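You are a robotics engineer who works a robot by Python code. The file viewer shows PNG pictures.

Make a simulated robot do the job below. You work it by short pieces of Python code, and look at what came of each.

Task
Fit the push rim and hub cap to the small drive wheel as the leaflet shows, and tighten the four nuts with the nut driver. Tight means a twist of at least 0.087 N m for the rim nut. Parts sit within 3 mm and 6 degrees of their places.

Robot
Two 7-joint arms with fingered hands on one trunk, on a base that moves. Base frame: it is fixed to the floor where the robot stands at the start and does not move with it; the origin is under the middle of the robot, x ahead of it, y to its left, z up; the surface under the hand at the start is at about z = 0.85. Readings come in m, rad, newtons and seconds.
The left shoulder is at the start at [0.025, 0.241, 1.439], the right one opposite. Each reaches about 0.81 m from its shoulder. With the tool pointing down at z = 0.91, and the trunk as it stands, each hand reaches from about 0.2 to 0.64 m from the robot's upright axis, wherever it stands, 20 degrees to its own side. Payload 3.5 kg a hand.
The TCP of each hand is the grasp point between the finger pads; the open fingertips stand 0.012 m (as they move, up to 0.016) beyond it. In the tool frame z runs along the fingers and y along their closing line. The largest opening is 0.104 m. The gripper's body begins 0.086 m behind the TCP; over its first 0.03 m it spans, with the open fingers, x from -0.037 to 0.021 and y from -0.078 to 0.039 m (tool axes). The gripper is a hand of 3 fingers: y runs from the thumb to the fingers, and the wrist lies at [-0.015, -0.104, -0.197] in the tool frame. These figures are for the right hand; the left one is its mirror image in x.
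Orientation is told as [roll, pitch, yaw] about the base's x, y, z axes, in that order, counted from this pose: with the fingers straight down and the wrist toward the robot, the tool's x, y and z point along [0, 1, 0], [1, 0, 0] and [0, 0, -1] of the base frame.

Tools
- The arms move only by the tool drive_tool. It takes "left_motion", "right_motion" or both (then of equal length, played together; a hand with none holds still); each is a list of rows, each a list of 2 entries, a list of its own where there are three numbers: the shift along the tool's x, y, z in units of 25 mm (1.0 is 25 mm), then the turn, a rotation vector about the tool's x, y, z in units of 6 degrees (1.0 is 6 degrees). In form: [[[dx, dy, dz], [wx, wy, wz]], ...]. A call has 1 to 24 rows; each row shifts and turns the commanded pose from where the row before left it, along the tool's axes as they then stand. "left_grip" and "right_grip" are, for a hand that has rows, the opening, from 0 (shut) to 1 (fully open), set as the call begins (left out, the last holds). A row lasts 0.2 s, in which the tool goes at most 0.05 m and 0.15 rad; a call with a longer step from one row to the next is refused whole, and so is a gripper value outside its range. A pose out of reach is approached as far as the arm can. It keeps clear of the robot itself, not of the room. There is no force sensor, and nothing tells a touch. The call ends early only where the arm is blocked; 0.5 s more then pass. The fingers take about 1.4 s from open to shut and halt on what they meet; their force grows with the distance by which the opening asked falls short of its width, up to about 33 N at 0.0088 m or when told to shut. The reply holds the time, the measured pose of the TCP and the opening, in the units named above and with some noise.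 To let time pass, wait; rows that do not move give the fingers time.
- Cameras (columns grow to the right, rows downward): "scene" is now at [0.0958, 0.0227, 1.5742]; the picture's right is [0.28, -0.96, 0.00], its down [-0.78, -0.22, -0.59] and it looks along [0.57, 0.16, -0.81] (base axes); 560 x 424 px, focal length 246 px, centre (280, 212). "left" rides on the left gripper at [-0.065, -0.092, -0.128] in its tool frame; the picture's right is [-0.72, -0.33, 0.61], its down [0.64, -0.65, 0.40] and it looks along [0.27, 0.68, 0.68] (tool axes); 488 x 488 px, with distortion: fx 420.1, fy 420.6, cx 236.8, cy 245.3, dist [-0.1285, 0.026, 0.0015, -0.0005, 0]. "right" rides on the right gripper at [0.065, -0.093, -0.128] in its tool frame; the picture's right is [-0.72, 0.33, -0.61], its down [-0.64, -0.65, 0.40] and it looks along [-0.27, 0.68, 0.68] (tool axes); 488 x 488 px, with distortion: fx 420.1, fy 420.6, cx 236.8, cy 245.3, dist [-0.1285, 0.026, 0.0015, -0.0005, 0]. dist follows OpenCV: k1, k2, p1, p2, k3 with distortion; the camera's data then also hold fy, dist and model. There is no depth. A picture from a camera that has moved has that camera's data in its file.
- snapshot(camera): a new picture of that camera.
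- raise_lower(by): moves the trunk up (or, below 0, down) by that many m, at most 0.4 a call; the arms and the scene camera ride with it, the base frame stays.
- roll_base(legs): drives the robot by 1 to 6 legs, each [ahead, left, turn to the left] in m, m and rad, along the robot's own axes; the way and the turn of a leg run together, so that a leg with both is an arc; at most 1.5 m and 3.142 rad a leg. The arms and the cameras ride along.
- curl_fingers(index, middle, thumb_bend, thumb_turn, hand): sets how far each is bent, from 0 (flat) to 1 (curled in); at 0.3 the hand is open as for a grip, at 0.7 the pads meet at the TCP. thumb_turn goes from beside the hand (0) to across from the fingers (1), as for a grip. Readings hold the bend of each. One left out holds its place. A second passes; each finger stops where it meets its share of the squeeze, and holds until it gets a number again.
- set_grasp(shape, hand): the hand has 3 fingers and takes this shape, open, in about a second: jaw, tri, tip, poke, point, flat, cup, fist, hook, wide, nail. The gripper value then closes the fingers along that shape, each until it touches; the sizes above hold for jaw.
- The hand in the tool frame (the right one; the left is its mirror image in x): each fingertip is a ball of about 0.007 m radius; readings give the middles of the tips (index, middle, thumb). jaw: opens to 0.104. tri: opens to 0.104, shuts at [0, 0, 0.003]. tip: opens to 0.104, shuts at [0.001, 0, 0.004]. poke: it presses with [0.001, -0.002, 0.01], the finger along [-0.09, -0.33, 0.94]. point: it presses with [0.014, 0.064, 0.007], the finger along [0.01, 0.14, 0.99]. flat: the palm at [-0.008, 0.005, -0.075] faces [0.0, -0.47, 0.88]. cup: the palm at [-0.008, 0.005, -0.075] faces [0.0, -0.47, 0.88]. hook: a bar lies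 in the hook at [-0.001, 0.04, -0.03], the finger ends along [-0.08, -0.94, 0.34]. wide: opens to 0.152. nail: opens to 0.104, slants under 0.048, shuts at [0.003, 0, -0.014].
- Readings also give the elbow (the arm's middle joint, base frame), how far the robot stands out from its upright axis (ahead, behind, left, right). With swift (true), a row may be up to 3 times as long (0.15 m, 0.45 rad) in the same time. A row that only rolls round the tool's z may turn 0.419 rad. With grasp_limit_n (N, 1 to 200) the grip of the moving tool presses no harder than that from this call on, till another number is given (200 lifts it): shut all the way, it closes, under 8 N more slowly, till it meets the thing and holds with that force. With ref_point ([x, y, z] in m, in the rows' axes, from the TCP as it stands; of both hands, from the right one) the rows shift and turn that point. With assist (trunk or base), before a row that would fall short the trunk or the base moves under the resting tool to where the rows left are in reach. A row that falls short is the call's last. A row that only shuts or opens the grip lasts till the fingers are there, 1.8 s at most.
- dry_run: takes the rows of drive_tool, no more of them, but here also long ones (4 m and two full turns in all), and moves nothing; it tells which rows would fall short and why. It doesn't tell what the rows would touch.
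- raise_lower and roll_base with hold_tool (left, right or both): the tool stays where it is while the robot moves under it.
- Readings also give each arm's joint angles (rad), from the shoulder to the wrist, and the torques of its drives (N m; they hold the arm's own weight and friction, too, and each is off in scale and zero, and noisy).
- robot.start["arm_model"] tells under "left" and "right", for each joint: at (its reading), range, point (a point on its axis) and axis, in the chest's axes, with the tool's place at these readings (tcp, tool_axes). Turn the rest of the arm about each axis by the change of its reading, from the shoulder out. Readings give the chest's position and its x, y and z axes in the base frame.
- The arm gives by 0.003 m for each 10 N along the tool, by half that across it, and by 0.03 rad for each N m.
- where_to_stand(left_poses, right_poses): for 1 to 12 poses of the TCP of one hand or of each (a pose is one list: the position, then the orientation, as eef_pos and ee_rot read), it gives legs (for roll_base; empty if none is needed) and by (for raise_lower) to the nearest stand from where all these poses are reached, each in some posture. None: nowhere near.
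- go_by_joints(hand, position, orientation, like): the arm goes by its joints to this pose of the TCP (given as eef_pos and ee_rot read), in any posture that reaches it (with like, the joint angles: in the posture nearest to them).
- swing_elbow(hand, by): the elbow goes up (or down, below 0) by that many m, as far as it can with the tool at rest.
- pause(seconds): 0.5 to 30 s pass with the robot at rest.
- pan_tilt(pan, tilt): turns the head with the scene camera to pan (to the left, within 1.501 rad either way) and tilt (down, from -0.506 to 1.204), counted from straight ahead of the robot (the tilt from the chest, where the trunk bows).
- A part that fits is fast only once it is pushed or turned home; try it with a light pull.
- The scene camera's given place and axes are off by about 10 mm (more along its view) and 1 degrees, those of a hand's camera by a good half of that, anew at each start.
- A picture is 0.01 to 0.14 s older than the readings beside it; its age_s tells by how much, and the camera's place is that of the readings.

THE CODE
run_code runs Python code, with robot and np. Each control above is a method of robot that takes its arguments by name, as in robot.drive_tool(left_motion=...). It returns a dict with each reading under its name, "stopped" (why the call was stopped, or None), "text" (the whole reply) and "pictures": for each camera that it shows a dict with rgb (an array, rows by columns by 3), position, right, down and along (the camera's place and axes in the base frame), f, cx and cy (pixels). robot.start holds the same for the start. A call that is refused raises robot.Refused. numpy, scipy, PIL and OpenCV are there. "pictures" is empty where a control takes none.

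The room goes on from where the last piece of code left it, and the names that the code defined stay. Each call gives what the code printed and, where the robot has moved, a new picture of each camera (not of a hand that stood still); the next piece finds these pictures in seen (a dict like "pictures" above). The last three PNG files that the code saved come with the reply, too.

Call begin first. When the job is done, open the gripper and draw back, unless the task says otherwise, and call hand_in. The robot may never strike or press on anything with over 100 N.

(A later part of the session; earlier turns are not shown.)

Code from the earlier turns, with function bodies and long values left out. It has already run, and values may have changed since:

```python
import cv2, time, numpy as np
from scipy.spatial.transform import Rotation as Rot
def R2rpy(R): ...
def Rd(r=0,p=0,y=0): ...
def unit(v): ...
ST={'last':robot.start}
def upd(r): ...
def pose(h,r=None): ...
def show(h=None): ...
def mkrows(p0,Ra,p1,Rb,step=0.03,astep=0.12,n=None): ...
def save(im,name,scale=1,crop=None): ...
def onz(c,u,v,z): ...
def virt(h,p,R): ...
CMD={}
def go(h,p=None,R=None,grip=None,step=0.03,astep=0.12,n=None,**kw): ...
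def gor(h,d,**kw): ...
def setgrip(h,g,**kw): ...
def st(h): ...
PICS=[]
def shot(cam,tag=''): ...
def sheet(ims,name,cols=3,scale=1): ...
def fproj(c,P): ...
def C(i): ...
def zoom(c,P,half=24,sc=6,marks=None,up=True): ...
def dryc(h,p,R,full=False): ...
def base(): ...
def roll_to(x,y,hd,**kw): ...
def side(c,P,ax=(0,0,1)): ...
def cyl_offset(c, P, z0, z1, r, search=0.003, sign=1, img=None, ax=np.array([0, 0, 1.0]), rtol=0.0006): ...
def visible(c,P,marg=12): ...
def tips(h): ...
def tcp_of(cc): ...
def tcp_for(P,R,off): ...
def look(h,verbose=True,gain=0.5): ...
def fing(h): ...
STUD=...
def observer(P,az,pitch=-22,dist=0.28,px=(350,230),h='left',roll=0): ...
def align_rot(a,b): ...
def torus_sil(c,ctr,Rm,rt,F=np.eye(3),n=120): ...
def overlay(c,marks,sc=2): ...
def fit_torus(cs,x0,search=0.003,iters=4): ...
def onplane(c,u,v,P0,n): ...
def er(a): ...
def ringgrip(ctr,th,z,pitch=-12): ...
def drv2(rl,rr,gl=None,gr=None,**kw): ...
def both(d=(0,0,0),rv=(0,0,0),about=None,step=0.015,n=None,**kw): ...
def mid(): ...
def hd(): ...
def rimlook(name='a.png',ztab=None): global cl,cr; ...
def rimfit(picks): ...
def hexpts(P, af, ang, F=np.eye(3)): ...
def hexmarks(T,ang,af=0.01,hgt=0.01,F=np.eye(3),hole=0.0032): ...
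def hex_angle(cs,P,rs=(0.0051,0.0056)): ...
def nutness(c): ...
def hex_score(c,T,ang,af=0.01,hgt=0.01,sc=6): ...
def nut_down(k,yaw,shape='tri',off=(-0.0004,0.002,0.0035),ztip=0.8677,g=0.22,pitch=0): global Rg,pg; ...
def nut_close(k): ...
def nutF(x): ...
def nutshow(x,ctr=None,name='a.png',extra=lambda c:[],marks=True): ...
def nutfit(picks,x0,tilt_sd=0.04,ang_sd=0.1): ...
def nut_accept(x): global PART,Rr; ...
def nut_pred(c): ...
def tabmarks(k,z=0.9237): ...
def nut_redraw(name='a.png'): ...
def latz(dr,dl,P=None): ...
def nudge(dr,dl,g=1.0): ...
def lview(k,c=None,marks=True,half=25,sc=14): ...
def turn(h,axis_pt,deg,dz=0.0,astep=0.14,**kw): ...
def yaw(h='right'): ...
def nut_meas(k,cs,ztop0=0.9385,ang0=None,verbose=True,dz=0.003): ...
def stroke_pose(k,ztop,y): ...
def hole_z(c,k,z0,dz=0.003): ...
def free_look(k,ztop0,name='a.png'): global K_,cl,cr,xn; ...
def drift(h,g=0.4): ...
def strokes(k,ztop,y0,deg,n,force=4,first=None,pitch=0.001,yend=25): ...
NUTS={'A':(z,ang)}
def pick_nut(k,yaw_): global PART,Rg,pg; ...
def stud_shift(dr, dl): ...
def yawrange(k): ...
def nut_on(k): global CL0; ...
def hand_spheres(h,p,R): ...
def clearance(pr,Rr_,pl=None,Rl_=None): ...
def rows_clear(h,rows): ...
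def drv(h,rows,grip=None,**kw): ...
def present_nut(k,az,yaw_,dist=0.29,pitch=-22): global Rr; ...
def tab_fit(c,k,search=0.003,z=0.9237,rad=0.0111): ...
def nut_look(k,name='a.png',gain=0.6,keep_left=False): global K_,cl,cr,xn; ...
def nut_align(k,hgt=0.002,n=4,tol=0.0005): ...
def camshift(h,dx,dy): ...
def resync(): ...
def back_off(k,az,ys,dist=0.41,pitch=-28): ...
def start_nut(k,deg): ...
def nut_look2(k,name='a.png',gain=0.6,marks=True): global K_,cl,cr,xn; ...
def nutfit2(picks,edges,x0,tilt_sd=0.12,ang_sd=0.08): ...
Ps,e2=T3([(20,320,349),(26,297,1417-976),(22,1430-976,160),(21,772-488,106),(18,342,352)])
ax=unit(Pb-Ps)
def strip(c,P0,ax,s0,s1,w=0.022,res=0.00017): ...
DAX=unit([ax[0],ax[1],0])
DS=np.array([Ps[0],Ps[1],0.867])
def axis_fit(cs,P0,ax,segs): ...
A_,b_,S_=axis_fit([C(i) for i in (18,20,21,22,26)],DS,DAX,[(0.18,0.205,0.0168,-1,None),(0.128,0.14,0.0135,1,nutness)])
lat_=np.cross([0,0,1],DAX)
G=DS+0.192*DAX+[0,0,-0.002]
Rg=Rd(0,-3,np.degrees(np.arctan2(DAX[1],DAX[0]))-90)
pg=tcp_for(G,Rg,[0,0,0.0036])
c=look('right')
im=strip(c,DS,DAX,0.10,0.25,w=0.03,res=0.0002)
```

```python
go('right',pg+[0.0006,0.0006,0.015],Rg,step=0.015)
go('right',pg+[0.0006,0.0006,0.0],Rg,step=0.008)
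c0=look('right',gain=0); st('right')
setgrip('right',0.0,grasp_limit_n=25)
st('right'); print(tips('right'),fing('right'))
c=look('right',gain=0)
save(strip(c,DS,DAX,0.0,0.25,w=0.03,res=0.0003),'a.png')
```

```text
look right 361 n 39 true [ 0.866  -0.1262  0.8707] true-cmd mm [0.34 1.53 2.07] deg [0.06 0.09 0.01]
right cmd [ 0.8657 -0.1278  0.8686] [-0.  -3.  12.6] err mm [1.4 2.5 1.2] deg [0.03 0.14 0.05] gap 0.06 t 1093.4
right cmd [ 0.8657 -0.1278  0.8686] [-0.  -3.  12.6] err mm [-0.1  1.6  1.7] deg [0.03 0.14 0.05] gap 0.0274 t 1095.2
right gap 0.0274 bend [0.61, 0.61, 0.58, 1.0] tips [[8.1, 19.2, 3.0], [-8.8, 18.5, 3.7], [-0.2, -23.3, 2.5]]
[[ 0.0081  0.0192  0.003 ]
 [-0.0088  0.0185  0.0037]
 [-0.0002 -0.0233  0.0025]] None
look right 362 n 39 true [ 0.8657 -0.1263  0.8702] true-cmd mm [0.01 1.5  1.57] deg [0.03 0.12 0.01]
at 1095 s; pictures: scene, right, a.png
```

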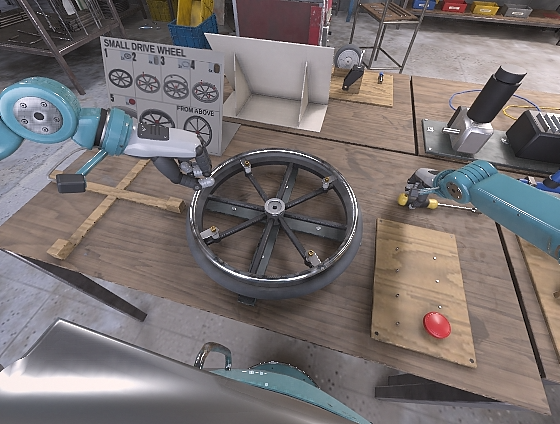

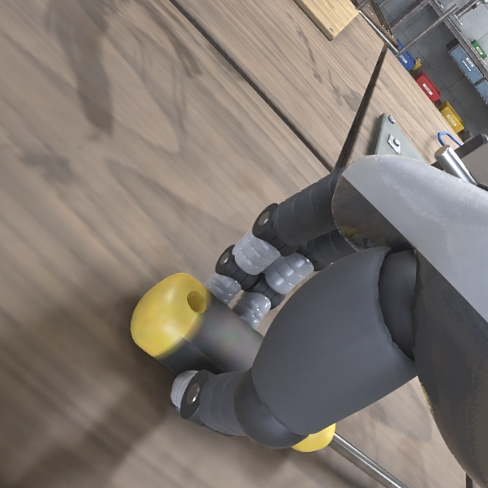

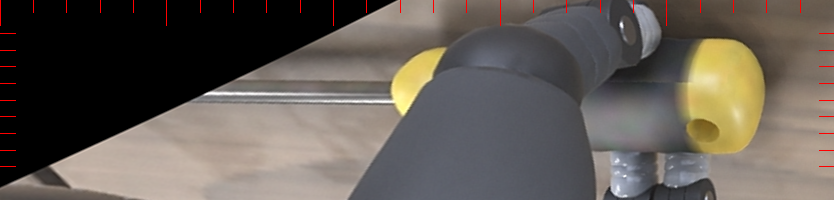

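```python
setgrip('right',0.45,grasp_limit_n=25)
gor('right',[-0.0005,0,-0.0045])
c0=look('right',gain=0); st('right'); print(tips('right'))
setgrip('right',0.0,grasp_limit_n=25)
st('right'); print(tips('right'))
c=look('right',gain=0)
save(np.vstack([strip(c0,DS,DAX,0.0,0.25,w=0.03,res=0.0003),strip(c,DS,DAX,0.0,0.25,w=0.03,res=0.0003)]),'a.png')
```

```text
look right 363 n 31 true [ 0.8648 -0.1262  0.8674] true-cmd mm [-0.39  1.59  3.31] deg [0.14 0.11 0.07]
right cmd [ 0.8652 -0.1278  0.8641] [-0.  -3.  12.6] err mm [0.  2.1 2.7] deg [0.03 0.14 0.05] gap 0.0465 t 1097.2
[[ 0.0091  0.0298  0.0041]
 [-0.0084  0.0294  0.0044]
 [-0.0003 -0.0321  0.0029]]
right cmd [ 0.8652 -0.1278  0.8641] [-0.  -3.  12.6] err mm [-0.2  2.2  2.5] deg [0.03 0.14 0.05] gap 0.0276 t 1098.6
[[ 0.008   0.0195  0.0045]
 [-0.0093  0.0199  0.0045]
 [ 0.     -0.0211  0.0022]]
look right 364 n 41 true [ 0.8644 -0.1262  0.8673] true-cmd mm [-0.76  1.59  3.19] deg [0.15 0.15 0.1 ]
at 1099 s; pictures: scene, a.png
```

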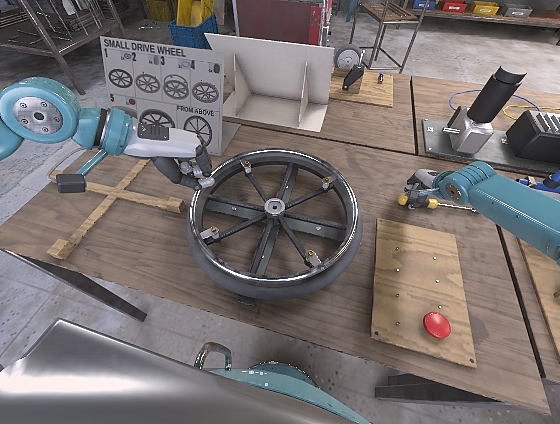

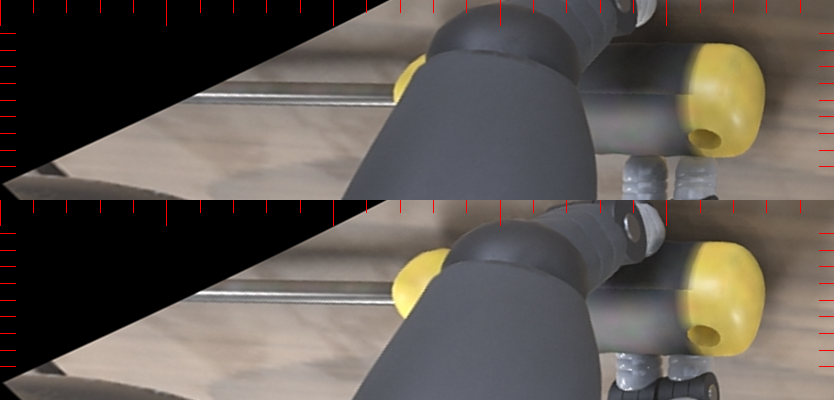

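```python
PICK=dict(cmd=(CMD['right'][0].copy(),CMD['right'][1].copy()),true=tcp_of(c),base=base(),pic=len(PICS)-1,chest=ST['last']['chest position'])
img0=c['rgb'].copy()
gor('right',[0,0,0.03],step=0.006)
c1=look('right',gain=0); st('right'); print(tips('right'))
gor('right',[0,0,0.12],step=0.02)
c2=look('right',gain=0); st('right'); print(tips('right'))
sheet([img0,c1['rgb'],c2['rgb']],'a.png',3)
```

```text
look right 365 n 48 true [ 0.8655 -0.1256  0.8967] true-cmd mm [0.32 2.1  2.61] deg [-0.14 -0.09  0.04]
right cmd [ 0.8652 -0.1278  0.8941] [-0.  -3.  12.6] err mm [0.9 2.  3.4] deg [-0.22 -0.09  0.04] gap 0.0246 t 1100.3
[[ 0.0081  0.0188  0.0021]
 [-0.0093  0.0199  0.0045]
 [-0.0004 -0.0216  0.0024]]
look right 366 n 34 true [ 0.8663 -0.1261  1.0154] true-cmd mm [1.16 1.62 1.35] deg [-0.15 -0.09 -0.  ]
right cmd [ 0.8652 -0.1278  1.0141] [-0.  -3.  12.6] err mm [1.7 1.8 1.6] deg [-0.22 -0.09  0.04] gap 0.0247 t 1101.9
[[ 0.0081  0.0188  0.0021]
 [-0.0093  0.0199  0.0045]
 [-0.0004 -0.0216  0.0024]]
at 1102 s; pictures: scene, right, a.png
```

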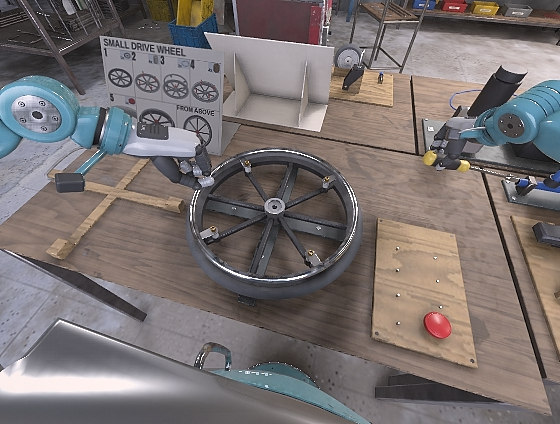

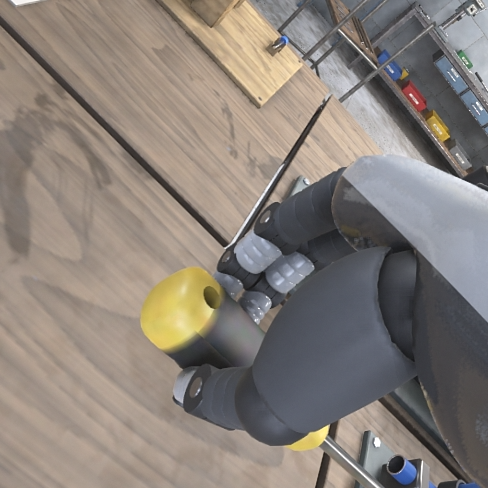

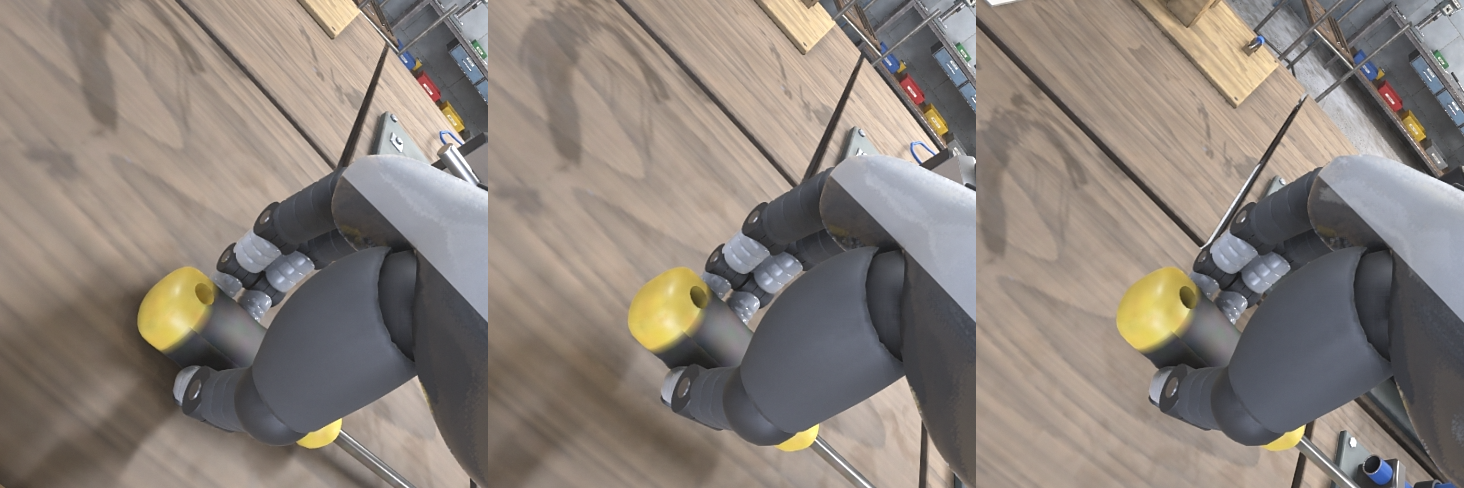

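```python
def Ru(phi):
    z=er(phi); x=np.array([0,0,1.]); y=np.cross(z,x); return np.c_[x,y,z]
print(er(90),Ru(90),np.linalg.det(Ru(90)))
gor('right',[-0.1,0,0.12])
p1=np.array([0.60,-0.12,1.17])
print(dryc('right',p1,Ru(90),full=True))
print(robot.start['arm_model']['right'])
```

```text
[0. 1. 0.] [[ 0.  1.  0.]
 [ 0. -0.  1.]
 [ 1.  0.  0.]] 1.0
every row is in reach
right fingertips at the last pose, as now bent (base frame): [[0.62, -0.114, 1.181], [0.62, -0.114, 1.163], [0.579, -0.115, 1.171]]
{'at': [0.48468, 0.15882, -0.3632, 2.23297, 0.09215, -2.0101, 0.42569], 'range': [[-1.15192, 2.96706], [-0.40143, 2.56563], [-2.56563, 2.56563], [0.03491, 2.51327], [-2.86234, 2.86234], [-2.00713, 2.00713], [-3.00197, 3.00197]], 'point': [[0.02, -0.1735, 0.0], [0.02, -0.2405, 0.0], [0.0616, -0.2548, -0.0791], [0.1833, -0.2781, -0.2524], [0.2435, -0.2422, -0.1904], [0.3174, -0.1714, -0.0311], [0.3511, -0.1715, -0.0746]], 'axis': [[0.0, -1.0, 0.0], [-0.8848, 0.0, -0.466], [0.4601, -0.1581, -0.8737], [0.2454, -0.923, 0.2963], [0.3901, 0.3738, 0.8415], [0.326, -0.9108, 0.2535], [0.6135, -0.0002, -0.7897]], 'slides': [False, False, False, False, False, False, False], 'tcp': [0.4247, -0.1564, -0.2268], 'tool_axes': [[0.0001, 1.0, -0.0001], [0.9999, -0.0001, 0.0147], [0.0147, -0.0001, -0.9999]]}
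at 1104 s; pictures: scene, right
```

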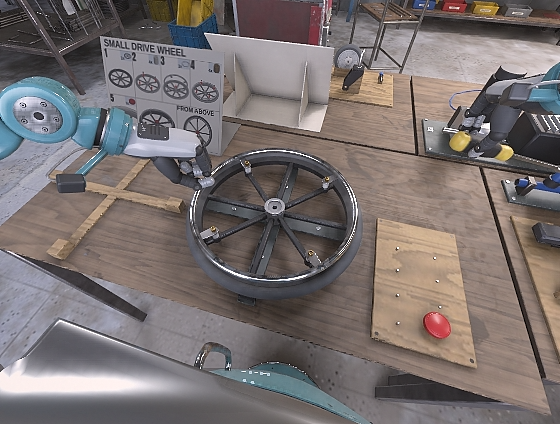

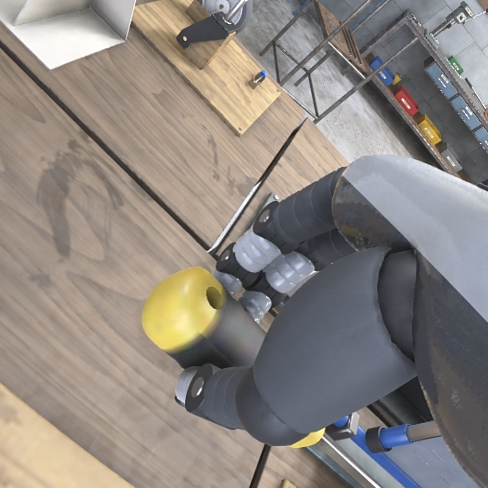

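```python
go('right',p1,Ru(90),astep=0.09,step=0.02)
st('right'); print(tips('right')); show()
for phi in (130,150,170,50,30,10,-10):
    pass
def phirange(P,phi0=90,lo=-40,hi=200):
    out=[]
    for end in (hi,lo):
        rows=mkrows(*CMD['right'],np.array(P),Ru(phi0),n=8); ph=np.linspace(phi0,end,17)
        for a,b in zip(ph[:-1],ph[1:]): rows+=mkrows(np.array(P),Ru(a),np.array(P),Ru(b),n=1)
        t=robot.dry_run(right_motion=rows)['text']
        out.append((ph.round(0).tolist(),'\n'.join(l for l in t.split('\n') if 'fingertips' not in l)))
    return out
for o in phirange(np.r_[STUD['A'][:2],1.125]): print(o)
```

```text
right cmd [ 0.6  -0.12  1.17] [90.  0.  0.] err mm [0.8 2.7 1.9] deg [-0.1  -0.11  0.23] gap 0.0239 t 1108.8
[[ 0.0096  0.0201  0.0024]
 [-0.0093  0.0185  0.0045]
 [ 0.0015 -0.0205  0.0028]]
left p [0.5374 0.2952 1.0794] rpy [  0.  -15.1 -50.2] gap 0.0 q [0.29, 1.36, -0.243, 2.265, 1.679, -0.812, -0.36] t 1108.8
right p [ 0.6008 -0.1173  1.1719] rpy [89.9 -0.1  0.2] gap 0.0239 q [-0.236, 1.23, -0.002, 2.313, 2.772, -0.122, -0.093] t 1108.8
([90.0, 97.0, 104.0, 111.0, 118.0, 124.0, 131.0, 138.0, 145.0, 152.0, 159.0, 166.0, 172.0, 179.0, 186.0, 193.0, 200.0], 'right hand would fall short: row 23, 24 (row 23: joint 6 at its end (1 is at the shoulder); short by 0.001 m and 0.105 rad; the last pose is in reach with the trunk moved by -0.2 m; with assist the robot looks for a place from which the rows are in reach)')
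([90.0, 82.0, 74.0, 66.0, 58.0, 49.0, 41.0, 33.0, 25.0, 17.0, 9.0, 1.0, -8.0, -16.0, -24.0, -32.0, -40.0], "right hand would fall short: row 12, 13, 14, 15, 16, 17, 18, 19, 20, 21, 22, 23, 24 (row 12: the arm would meet the robot's body; short by 0.0 m and 0.14 rad; no clear posture reaches the last pose from here; it does with the base 0.0 m ahead and 0.2 to the left and the trunk moved by -0.15; with assist the robot looks for a place from which the rows are in reach)")
at 1109 s; pictures: scene, right
```

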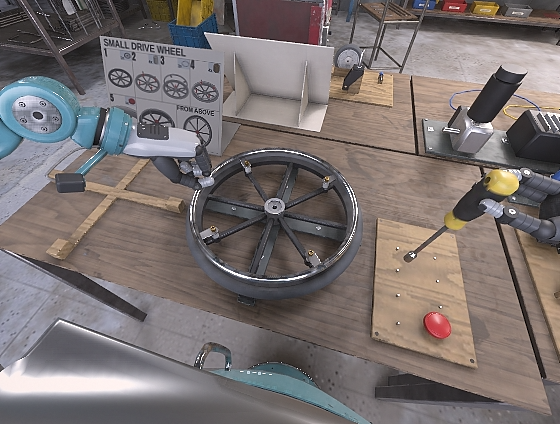

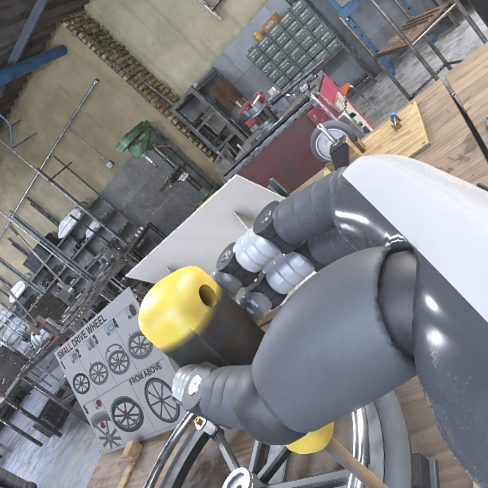

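```python
PA=STUD['A']
for az in (-50,-70,-90,-110):
  for pitch,dist,px in ((-22,0.24,(350,260)),(-15,0.24,(350,260)),(-30,0.24,(350,260))):
    pl,Rl=observer(PA+[0,0,0.015],az,pitch=pitch,dist=dist,px=px)
    cv=virt('left',pl,Rl)
    d=PA-np.array(cv['position'])
    print(az,pitch,pl.round(3),'cam',np.round(cv['position'],3),'view az/el',np.degrees(np.arctan2(d[1],d[0])).round(0),np.degrees(np.arctan2(-d[2],np.hypot(d[0],d[1]))).round(0),[round(float(clearance(np.r_[PA[:2],1.12],Ru(f),pl,Rl)),3) for f in (185,120,65)],dryc('left',pl,Rl)[:90])
```

```text
-50 -22 [0.554 0.159 0.995] cam [0.425 0.228 1.081] view az/el -48.0 37.0 [0.033, 0.049, 0.049] every row is in reach
-50 -15 [0.557 0.154 1.003] cam [0.435 0.214 1.104] view az/el -47.0 44.0 [0.019, 0.036, 0.037] every row is in reach
-50 -30 [0.55  0.164 0.986] cam [0.416 0.242 1.052] view az/el -48.0 29.0 [0.05, 0.065, 0.065] every row is in reach
-70 -22 [0.581 0.156 0.995] cam [0.484 0.265 1.081] view az/el -68.0 37.0 [0.021, 0.048, 0.05] every row is in reach
-70 -15 [0.582 0.15  1.003] cam [0.488 0.248 1.104] view az/el -67.0 44.0 [0.007, 0.035, 0.037] every row is in reach
-70 -30 [0.579 0.162 0.986] cam [0.479 0.281 1.052] view az/el -68.0 29.0 [0.037, 0.064, 0.066] every row is in reach
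-90 -22 [0.605 0.144 0.995] cam [0.551 0.279 1.081] view az/el -88.0 37.0 [0.011, 0.046, 0.05] every row is in reach
-90 -15 [0.604 0.137 1.003] cam [0.55  0.262 1.104] view az/el -87.0 44.0 [-0.006, 0.032, 0.037] every row is in reach
-90 -30 [0.605 0.15  0.986] cam [0.553 0.296 1.052] view az/el -88.0 29.0 [0.027, 0.062, 0.066] every row is in reach
-110 -22 [0.624 0.124 0.995] cam [0.619 0.27  1.081] view az/el -108.0 37.0 [0.003, 0.037, 0.049] every row is in reach
-110 -15 [0.621 0.118 1.003] cam [0.612 0.254 1.104] view az/el -107.0 44.0 [-0.019, 0.022, 0.036] every row is in reach
-110 -30 [0.626 0.13  0.986] cam [0.627 0.285 1.052] view az/el -108.0 29.0 [0.02, 0.054, 0.065] every row is in reach
at 1109 s; pictures: scene
```

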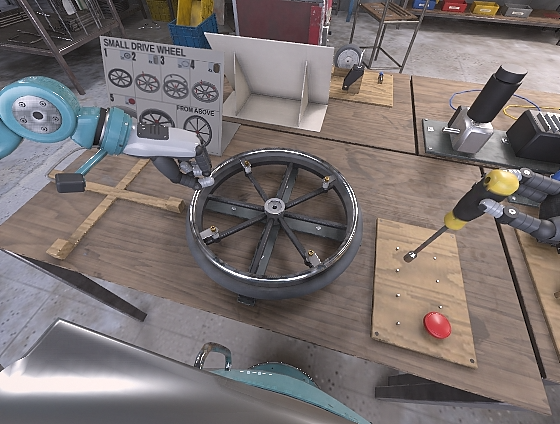

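```python
go('right',np.r_[PA[0]+0.01,PA[1]-0.08,1.19],Ru(120),astep=0.09,step=0.02)
go('right',np.r_[PA[:2],1.17],Ru(160),astep=0.09,step=0.02)
pl,Rl=observer(PA+[0,0,0.015],-55,pitch=-30,dist=0.26,px=(370,290)); print(pl)
go('left',pl,Rl)
cl=look('left'); cr=look('right',gain=0); st('right'); print(tips('right')); show()
save(cv2.resize(cl['rgb'],None,fx=2,fy=2,interpolation=cv2.INTER_CUBIC),'a.png')
```

```text
[0.5499 0.1688 1.0129]
look left 367 n 13 true [0.5484 0.1691 1.0118] true-cmd mm [-1.57  0.31 -1.08] deg [0.09 0.03 0.13]
look right 368 n 6 true [0.5593 0.0824 1.1708] true-cmd mm [1.04 1.41 0.78] deg [-0.25 -0.16 -0.05]
right cmd [0.5583 0.081  1.17  ] [90. -0. 70.] err mm [0.7 1.8 1.6] deg [-0.31 -0.18 -0.04] gap 0.024 t 1114.8
[[ 0.0096  0.0201  0.0024]
 [-0.0092  0.0195  0.0041]
 [-0.0003 -0.0209  0.0036]]
left p [0.5498 0.1691 1.0105] rpy [  0.1 -29.9 -59.9] gap 0.0 q [0.295, 0.918, -0.52, 2.203, 1.436, -0.686, -0.559] t 1114.8
right p [0.559  0.0828 1.1716] rpy [89.7  0.2 70. ] gap 0.024 q [1.018, 0.375, -0.934, 1.361, 2.428, -1.304, 0.197] t 1114.8
at 1115 s; pictures: scene, right, left, a.png
```

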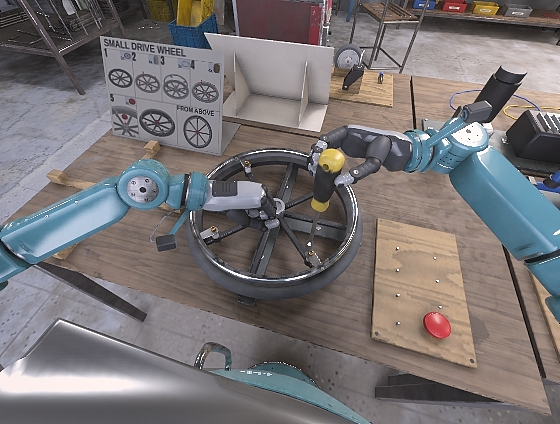

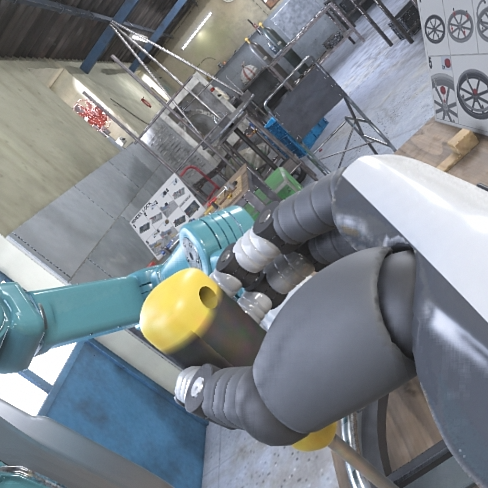

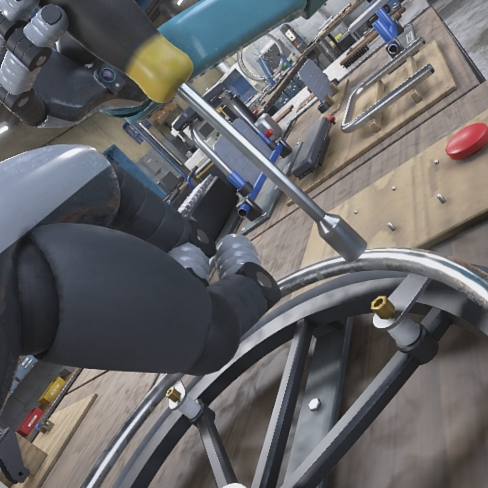

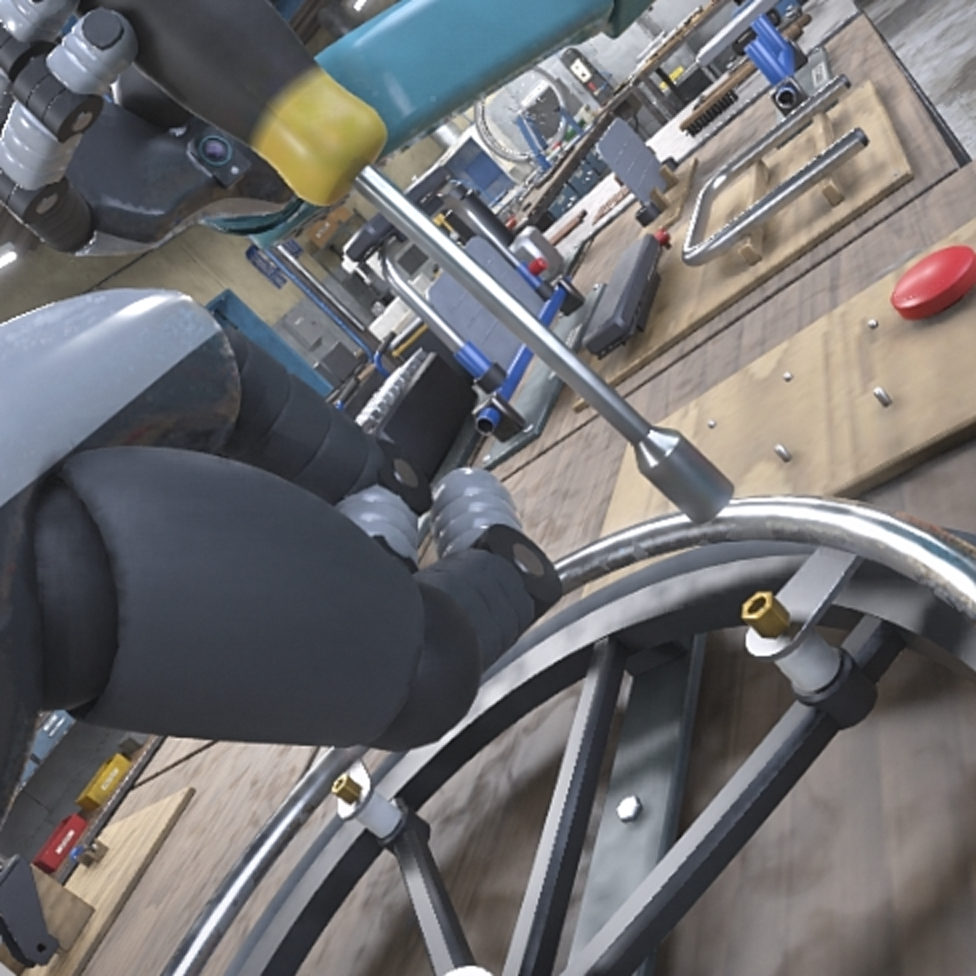

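```python
def rpose(h='right',n=4):
    ps=[];Rs=[]
    for i in range(n):
        upd(robot.snapshot(camera='scene')) if i else None
        p,R=pose(h); ps.append(p); Rs.append(R)
    return np.mean(ps,0),Rot.from_matrix(np.array(Rs)).mean().as_matrix()
V=[]
V.append((cl,rpose(),cr))
go('right',np.r_[PA[:2],1.17],Ru(118),astep=0.09)
cl=look('left',gain=0); V.append((cl,rpose(),shot('right'))); print(tips('right'))
go('right',np.r_[PA[:2],1.17],Ru(76),astep=0.09)
cl=look('left',gain=0); V.append((cl,rpose(),shot('right'))); print(tips('right')); show()
ims=[]
for c,(p,R),_ in V:
    ims.append(strip(c,p+R@[-0.192,0,0],R[:,0],-0.015,0.16,w=0.025,res=0.00017))
save(np.vstack(ims),'a.png')
```

```text
look left 369 n 13 true [0.5484 0.169  1.0116] true-cmd mm [-0.76  0.03 -0.75] deg [0.06 0.02 0.07]
[[ 0.0095  0.0187  0.0033]
 [-0.0092  0.0195  0.0041]
 [-0.0003 -0.0209  0.0036]]
look left 371 n 8 true [0.5491 0.1698 1.0108] true-cmd mm [-0.04  0.9  -1.53] deg [0.06 0.05 0.07]
[[ 0.0095  0.0187  0.0033]
 [-0.0092  0.0195  0.0041]
 [-0.0003 -0.0209  0.0036]]
left p [0.5497 0.1696 1.0101] rpy [  0.1 -29.9 -59.9] gap 0.0 q [0.295, 0.922, -0.517, 2.208, 1.436, -0.688, -0.552] t 1119.3
right p [0.5589 0.0837 1.1718] rpy [ 89.6  -0.1 -13.9] gap 0.0236 q [1.368, 0.614, -1.89, 2.512, 2.608, 1.389, 0.079] t 1119.3
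at 1119 s; pictures: scene, right, a.png
```

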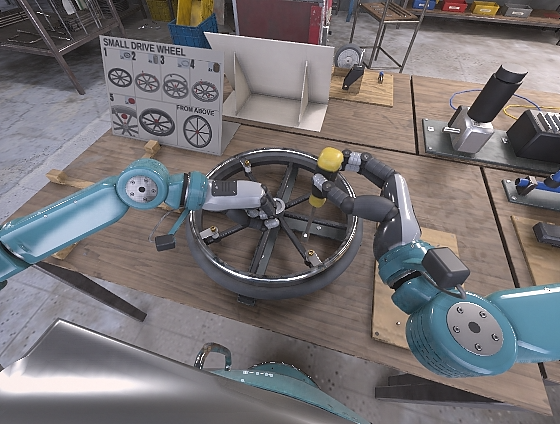

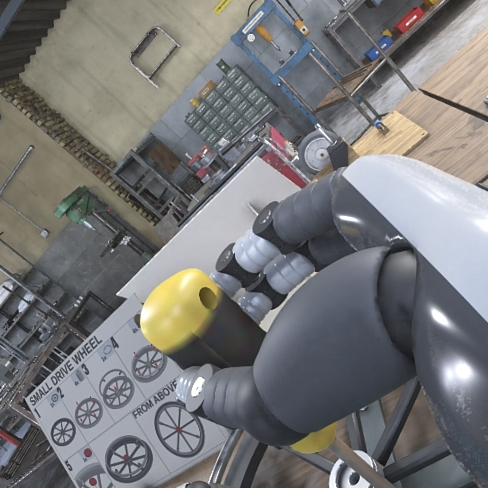

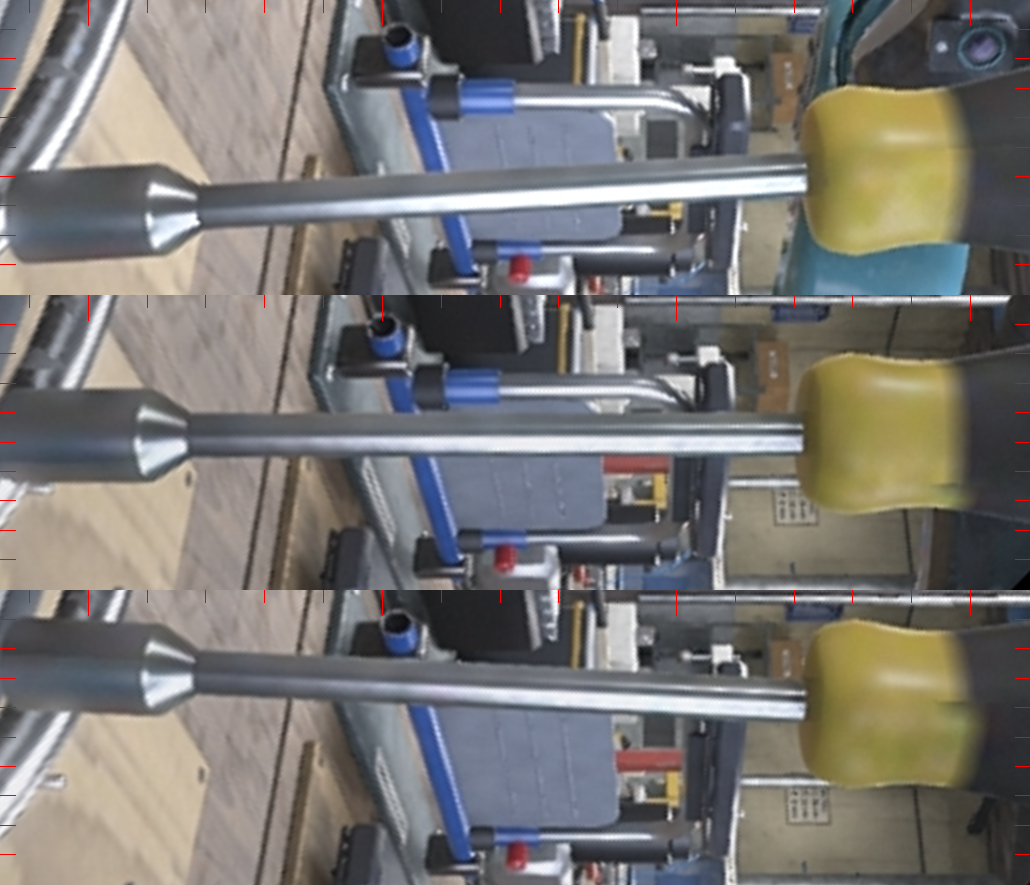

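```python
from scipy.ndimage import gaussian_filter, map_coordinates
from scipy.optimize import least_squares, minimize
def rect(c,P0,ax,ss,ww):
    n=side(c,P0+ax*0.06,ax)
    Q=P0+ss[None,:,None]*ax+ww[:,None,None]*n; uv,_=fproj(c,Q.reshape(-1,3)); m=uv.reshape(len(ww),len(ss),2).astype(np.float32)
    im=cv2.remap(c['rgb'],m[...,0],m[...,1],cv2.INTER_CUBIC).astype(float)
    ok=(m[...,0]>1)&(m[...,0]<c['rgb'].shape[1]-2)&(m[...,1]>1)&(m[...,1]<c['rgb'].shape[0]-2)
    return im,ok,n
RSH,RSO,RHD=0.0035,0.0073,0.0134
def linefit(c,P0,ax,W=0.016,segs=None,clip=10):
    res=0.0001; ss=np.arange(0,0.16,0.001); ww=np.arange(-W-0.016,W+0.016,res)
    im,ok,n=rect(c,P0,ax,ss,ww)
    g=np.stack([gaussian_filter(im[...,k],(2,1.5),order=(1,0)) for k in range(3)],-1); g=np.sqrt((g**2).mean(-1)); g=clip*np.tanh(g/clip*3)*ok
    segs=segs or [(0.003,0.019,RSO,2.5),(0.033,0.128,RSH,1.0)]
    S=[];Rr=[];Wt=[]
    for a,b,r,w in segs:
        i=np.where((ss>=a)&(ss<=b))[0]; S+=list(i); Rr+=[r]*len(i); Wt+=[w]*len(i)
    S=np.array(S);Rr=np.array(Rr);Wt=np.array(Wt)
    def sc(d0,d1):
        d=d0[...,None]+(d1-d0)[...,None]*ss[S]/0.13
        a=map_coordinates(g,[((d+Rr-ww[0])/res).ravel(),np.broadcast_to(S,d.shape).ravel()],order=1).reshape(d.shape)
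        b=map_coordinates(g,[((d-Rr-ww[0])/res).ravel(),np.broadcast_to(S,d.shape).ravel()],order=1).reshape(d.shape)
        return ((a+b+np.sqrt(a*b+1e-9))*Wt).sum(-1)/Wt.sum()
    D0,D1=np.meshgrid(np.arange(-W,W,0.0003),np.arange(-W,W,0.0003)); s_=sc(D0,D1); i=np.unravel_index(s_.argmax(),s_.shape)
    D0,D1=np.meshgrid(D0[i]+np.arange(-6,7)*0.00005,D1[i]+np.arange(-6,7)*0.00005); s_=sc(D0,D1); i=np.unravel_index(s_.argmax(),s_.shape)
    A=P0+n*D0[i]; B=P0+ax*0.13+n*D1[i]; o=np.array(c['position']); N=unit(np.cross(A-o,B-o))
    return dict(A=A,B=B,o=o,N=N,d=(D0[i],D1[i]),score=s_[i],n=n)
def solve_line(obs,x0):
    # obs: list of (fit,p,R); line in tool frame through (-0.2,y0,z0) and (-0.07,y1,z1)
    def res(x):
        r=[]
        for f,p,R in obs:
            for q in ([-0.2,x[0],x[1]],[-0.07,x[2],x[3]]): r.append(f['N']@(p+R@np.array(q)-f['o']))
        return np.r_[r,1e-3*(x-x0)]
    s=least_squares(res,x0,x_scale=1e-3); return s.x,res(s.x)[:-4]
x=np.zeros(4); L=0.203
for it in range(3):
    a=np.array([-0.2,x[0],x[1]]); b=np.array([-0.07,x[2],x[3]]); u=unit(b-a); s0=a+u*(0.2-L)
    obs=[(linefit(c,p+R@s0,R@u,W=0.016 if it==0 else 0.004),p,R) for c,(p,R),_ in V]
    x,r=solve_line(obs,x); print(x.round(4),(r*1e3).round(2),[round(o[0]['score'],1) for o in obs])
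a=np.array([-0.2,x[0],x[1]]); b=np.array([-0.07,x[2],x[3]]); u=unit(b-a); s0=a+u*(0.2-L); print(s0,u)
save(np.vstack([strip(c,p+R@s0,R@u,-0.012,0.16,w=0.018,res=0.00015) for c,(p,R),_ in V]),'a.png')
```

```text
[-0.0018  0.017   0.0002  0.0082] [-0.4   0.06  0.59 -0.09 -0.41  0.06] [np.float64(22.5), np.float64(20.9), np.float64(20.7)]
[-0.0023  0.0173  0.      0.0076] [-0.27  0.07  0.39 -0.1  -0.27  0.07] [np.float64(24.3), np.float64(22.4), np.float64(23.1)]
[-0.0023  0.0173  0.0001  0.0079] [-0.3   0.17  0.44 -0.25 -0.3   0.17] [np.float64(24.4), np.float64(22.3), np.float64(23.2)]
[-0.203  -0.0024  0.0175] [ 0.9972  0.0187 -0.0719]
at 1119 s; pictures: a.png
```

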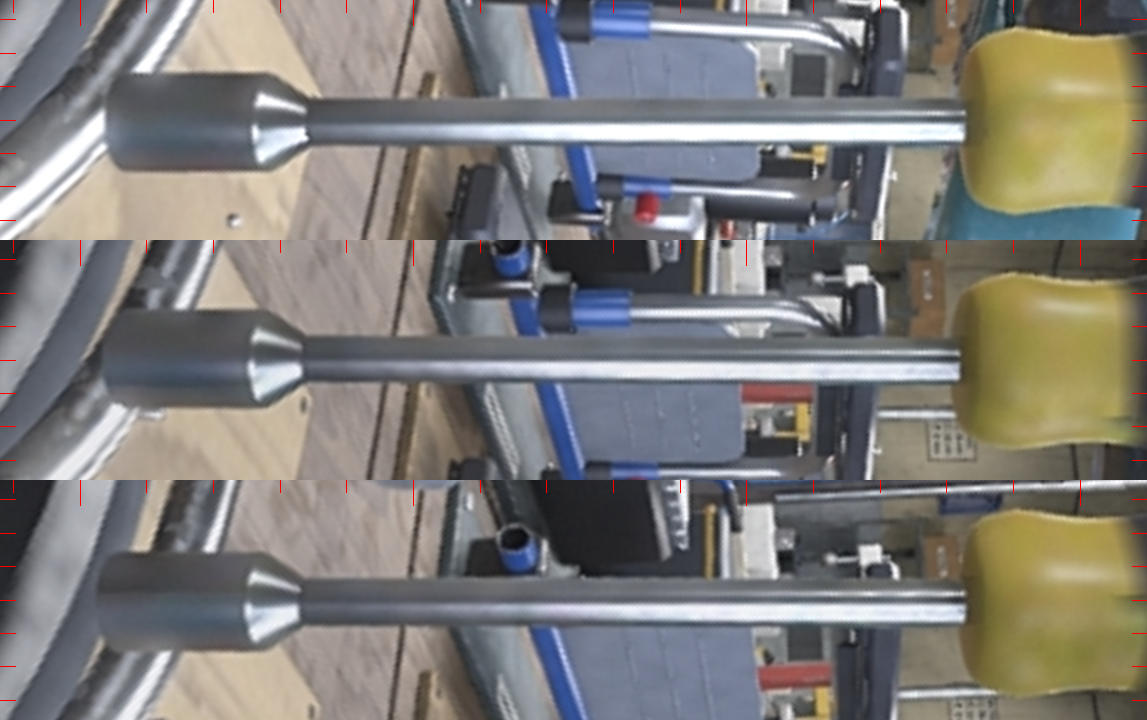

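```python
DRV=dict(s0=s0+u*0.0056,u=u.copy())
print(DRV)
def dQ(): return align_rot(np.array([1.,0,0]),DRV['u'])
print(dQ()@[1,0,0])
def dpose(P,phi):
    R=Ru(phi)@dQ().T; return np.array(P)-R@DRV['s0'],R
Sx=np.r_[PA[:2],1.14]
p,R=dpose(Sx,130); print(p,R@DRV['u'],dryc('right',p,R))
pl,Rl=observer(Sx,-55,pitch=-47,dist=0.20,px=(190,70)); print(pl,virt('left',pl,Rl)['position'],dryc('left',pl,Rl),clearance(p,R,pl,Rl))
```

```text
{'s0': array([-0.1974, -0.0023,  0.0171]), 'u': array([ 0.9972,  0.0187, -0.0719])}
[ 0.9972  0.0187 -0.0719]
[0.559  0.0778 1.3381] [-0. -0.  1.] right hand would fall short: row 2 (row 2: joint 4 at its end (1 is at the shoulder); short by 0.012 m and 0.052 rad; another posture of the arm reaches the last pose; with assist the robot looks for a place from which the rows are in reach)
[0.5873 0.1306 1.0382] [0.4535 0.2316 1.0605] every row is in reach 0.20156769658938595
at 1119 s; pictures: scene
```

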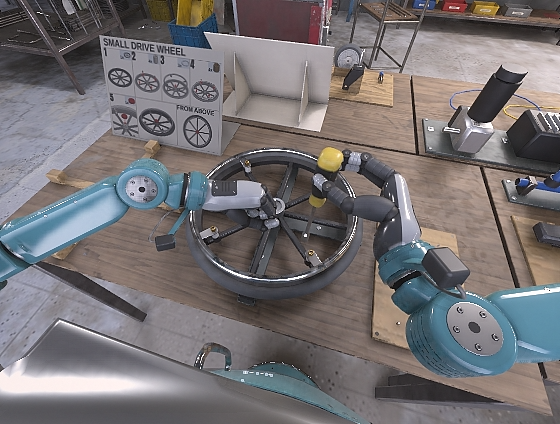

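```python
go('right',np.r_[PA[:2],1.17],Ru(130),astep=0.09)
t=dryc('right',p,R); print(t)
if 'every' in t:
    go('right',p,R,step=0.02)
    go('left',pl,Rl)
    cl=look('left',gain=0); pr,Rr=rpose()
    S=pr+Rr@DRV['s0']
    save(zoom(cl,S,half=36,sc=10),'a.png'); show()
```

```text
every row is in reach
note: pose error right [2.3712 2.4738 3.864 ] [-0.1137 -0.1152 -0.1065]
look left 373 n 7 true [0.5862 0.1304 1.0388] true-cmd mm [-1.12 -0.16  0.53] deg [-0.06  0.02 -0.05]
left p [0.5865 0.13   1.0383] rpy [ -0.2 -47.1 -59.9] gap 0.0 q [0.271, 0.714, -0.482, 2.058, 1.721, -0.585, -0.939] t 1125.4
right p [0.5611 0.0805 1.3419] rpy [85.7 -1.1 39.9] gap 0.0232 q [1.283, 0.705, -0.899, 1.986, 2.075, -0.635, 0.99] t 1125.4
at 1125 s; pictures: scene, right, left, a.png
```

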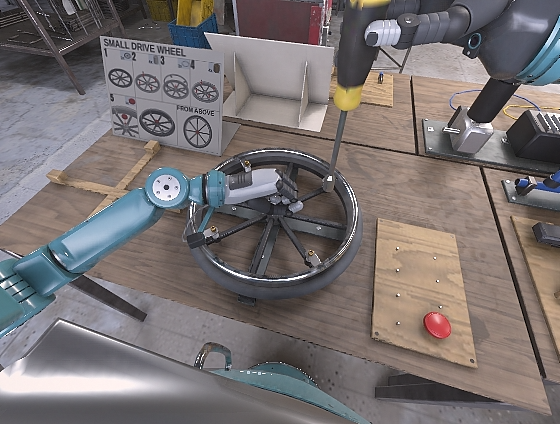

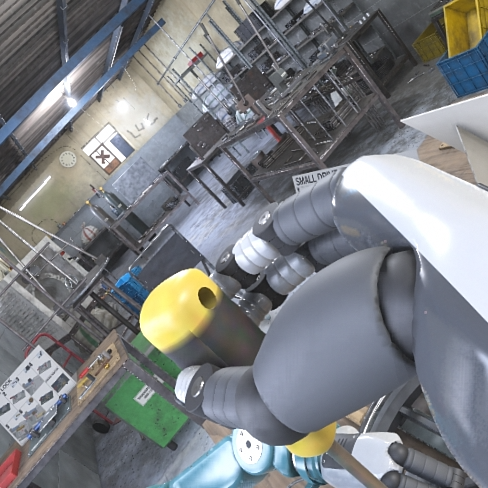

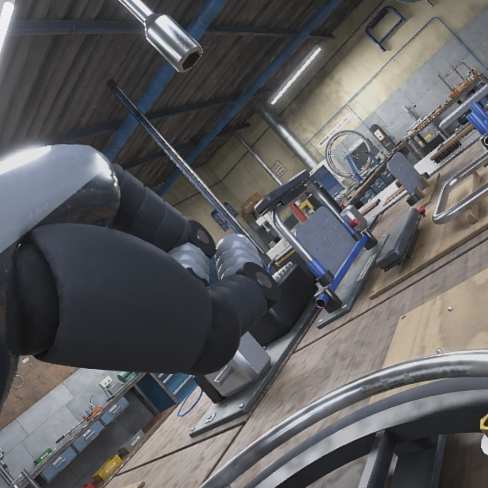

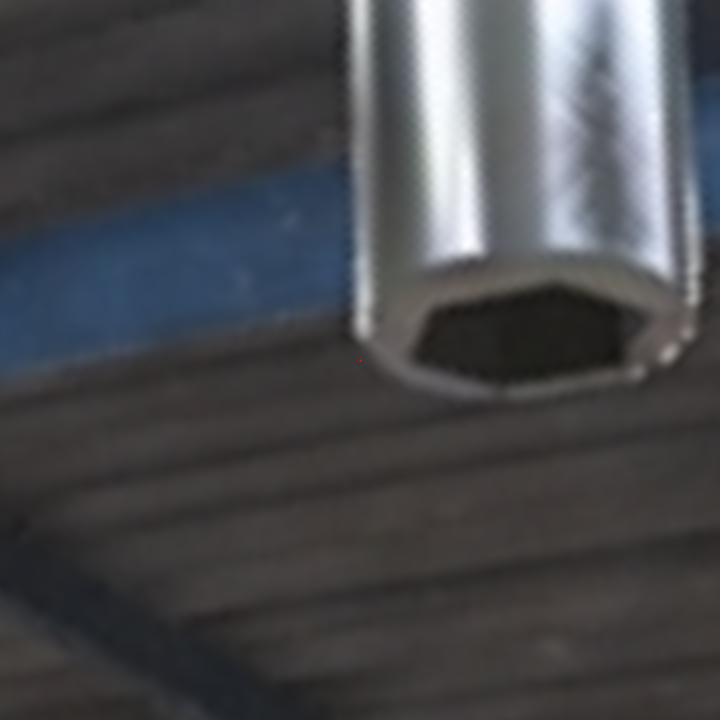

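```python
print(tips('right')); 
cr=shot('right')
seq=[img0,c1['rgb'],c2['rgb'],V[0][2]['rgb'],V[1][2]['rgb'],V[2][2]['rgb'],cr['rgb']]
def ycen(im):
    hsv=cv2.cvtColor(im,cv2.COLOR_RGB2HSV); m=((hsv[...,0]>20)&(hsv[...,0]<35)&(hsv[...,1]>90)&(hsv[...,2]>110)).astype(np.uint8)
    out=[]
    for (x0,x1,y0,y1) in ((120,240,250,370),(280,350,410,470)):
        mm=m[y0:y1,x0:x1]; n,lab,stt,cen=cv2.connectedComponentsWithStats(mm); k=1+stt[1:,4].argmax(); out+=list((cen[k]+[x0,y0]).round(1))+[stt[k,4]]
    return [float(o) for o in out]
for im in seq: print(ycen(im))
sheet([cv2.resize(im[230:488,120:410],None,fx=1.5,fy=1.5,interpolation=cv2.INTER_CUBIC) for im in seq[1:]],'a.png',3)
```

```text
[[ 0.0085  0.0191  0.0039]
 [-0.0093  0.0192  0.0037]
 [-0.0002 -0.0211  0.0031]]
[174.3, 306.4, 4185.0, 320.8, 436.3, 656.0]
[177.4, 307.9, 4375.0, 310.7, 440.6, 528.0]
[178.1, 307.8, 4429.0, 309.2, 440.7, 464.0]
[180.8, 309.2, 3951.0, 316.9, 438.6, 614.0]
[180.0, 310.6, 3712.0, 318.3, 438.7, 681.0]
[180.1, 310.4, 3735.0, 316.4, 439.8, 667.0]
[179.5, 307.7, 3445.0, 314.7, 441.8, 877.0]
at 1125 s; pictures: a.png
```

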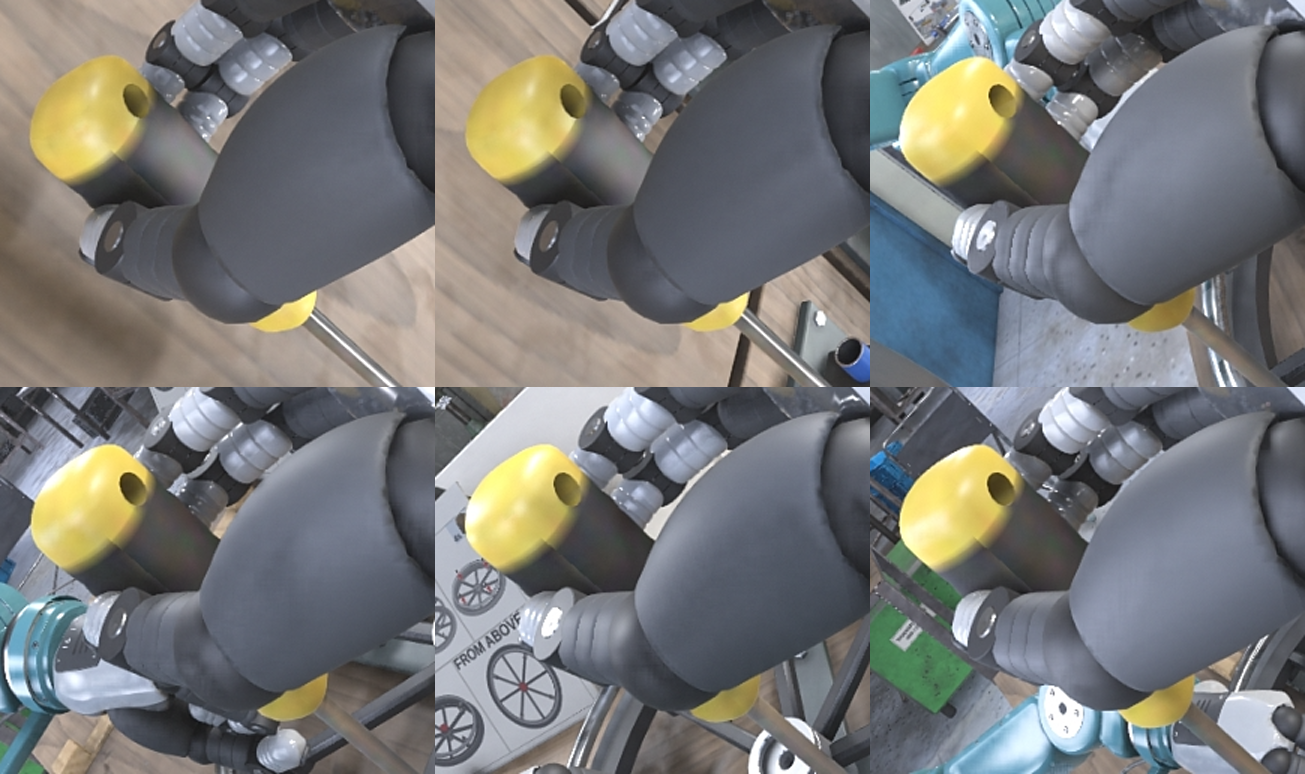

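```python
A=cl['_A']; Ai=cv2.invertAffineTransform(A)
vs=np.array([(432,305),(555,283),(648,315),(622,365),(505,385),(413,352)],float)
uv=vs@Ai[:,:2].T+Ai[:,2]
zS=S[2]
Pw=np.array([onz(cl,q[0],q[1],zS) for q in uv]); cen=Pw.mean(0); d=Pw-cen
print('centre',cen,'pred',S,'radii',np.hypot(d[:,0],d[:,1]).round(4),'ang',np.degrees(np.arctan2(d[:,1],d[:,0])).round(1))
ang=np.degrees(np.angle(np.exp(6j*np.arctan2(d[:,1],d[:,0])).sum()))/6; print('corner heading',ang,'flat normal',ang+30,'at phi 130')
eo=np.array([(356,335),(700,325)],float)@Ai[:,:2].T+Ai[:,2]; e=np.array([onz(cl,q[0],q[1],zS) for q in eo]); print(np.linalg.norm(e[0]-e[1]))
print(NUTS)
```

```text
centre [0.5534 0.0806 1.1438] pred [0.5607 0.0832 1.1438] radii [0.0055 0.0053 0.0054 0.0055 0.0054 0.0053] ang [  73.6  136.1 -162.6 -105.1  -44.4   19.9]
corner heading 16.236729462210317 flat normal 46.23672946221032 at phi 130
0.015075860833898058
{'A': (np.float64(0.9344555555555552), np.float64(11.320896002248181)), 'B': (np.float64(0.9338499999999997), np.float64(15.834436942076108)), 'C': (np.float64(0.9350024999999996), np.float64(-23.875267996709354)), 'D': (np.float64(0.9342874999999997), np.float64(24.235160142213672))}
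at 1125 s; pictures: none, as the robot has not moved
```

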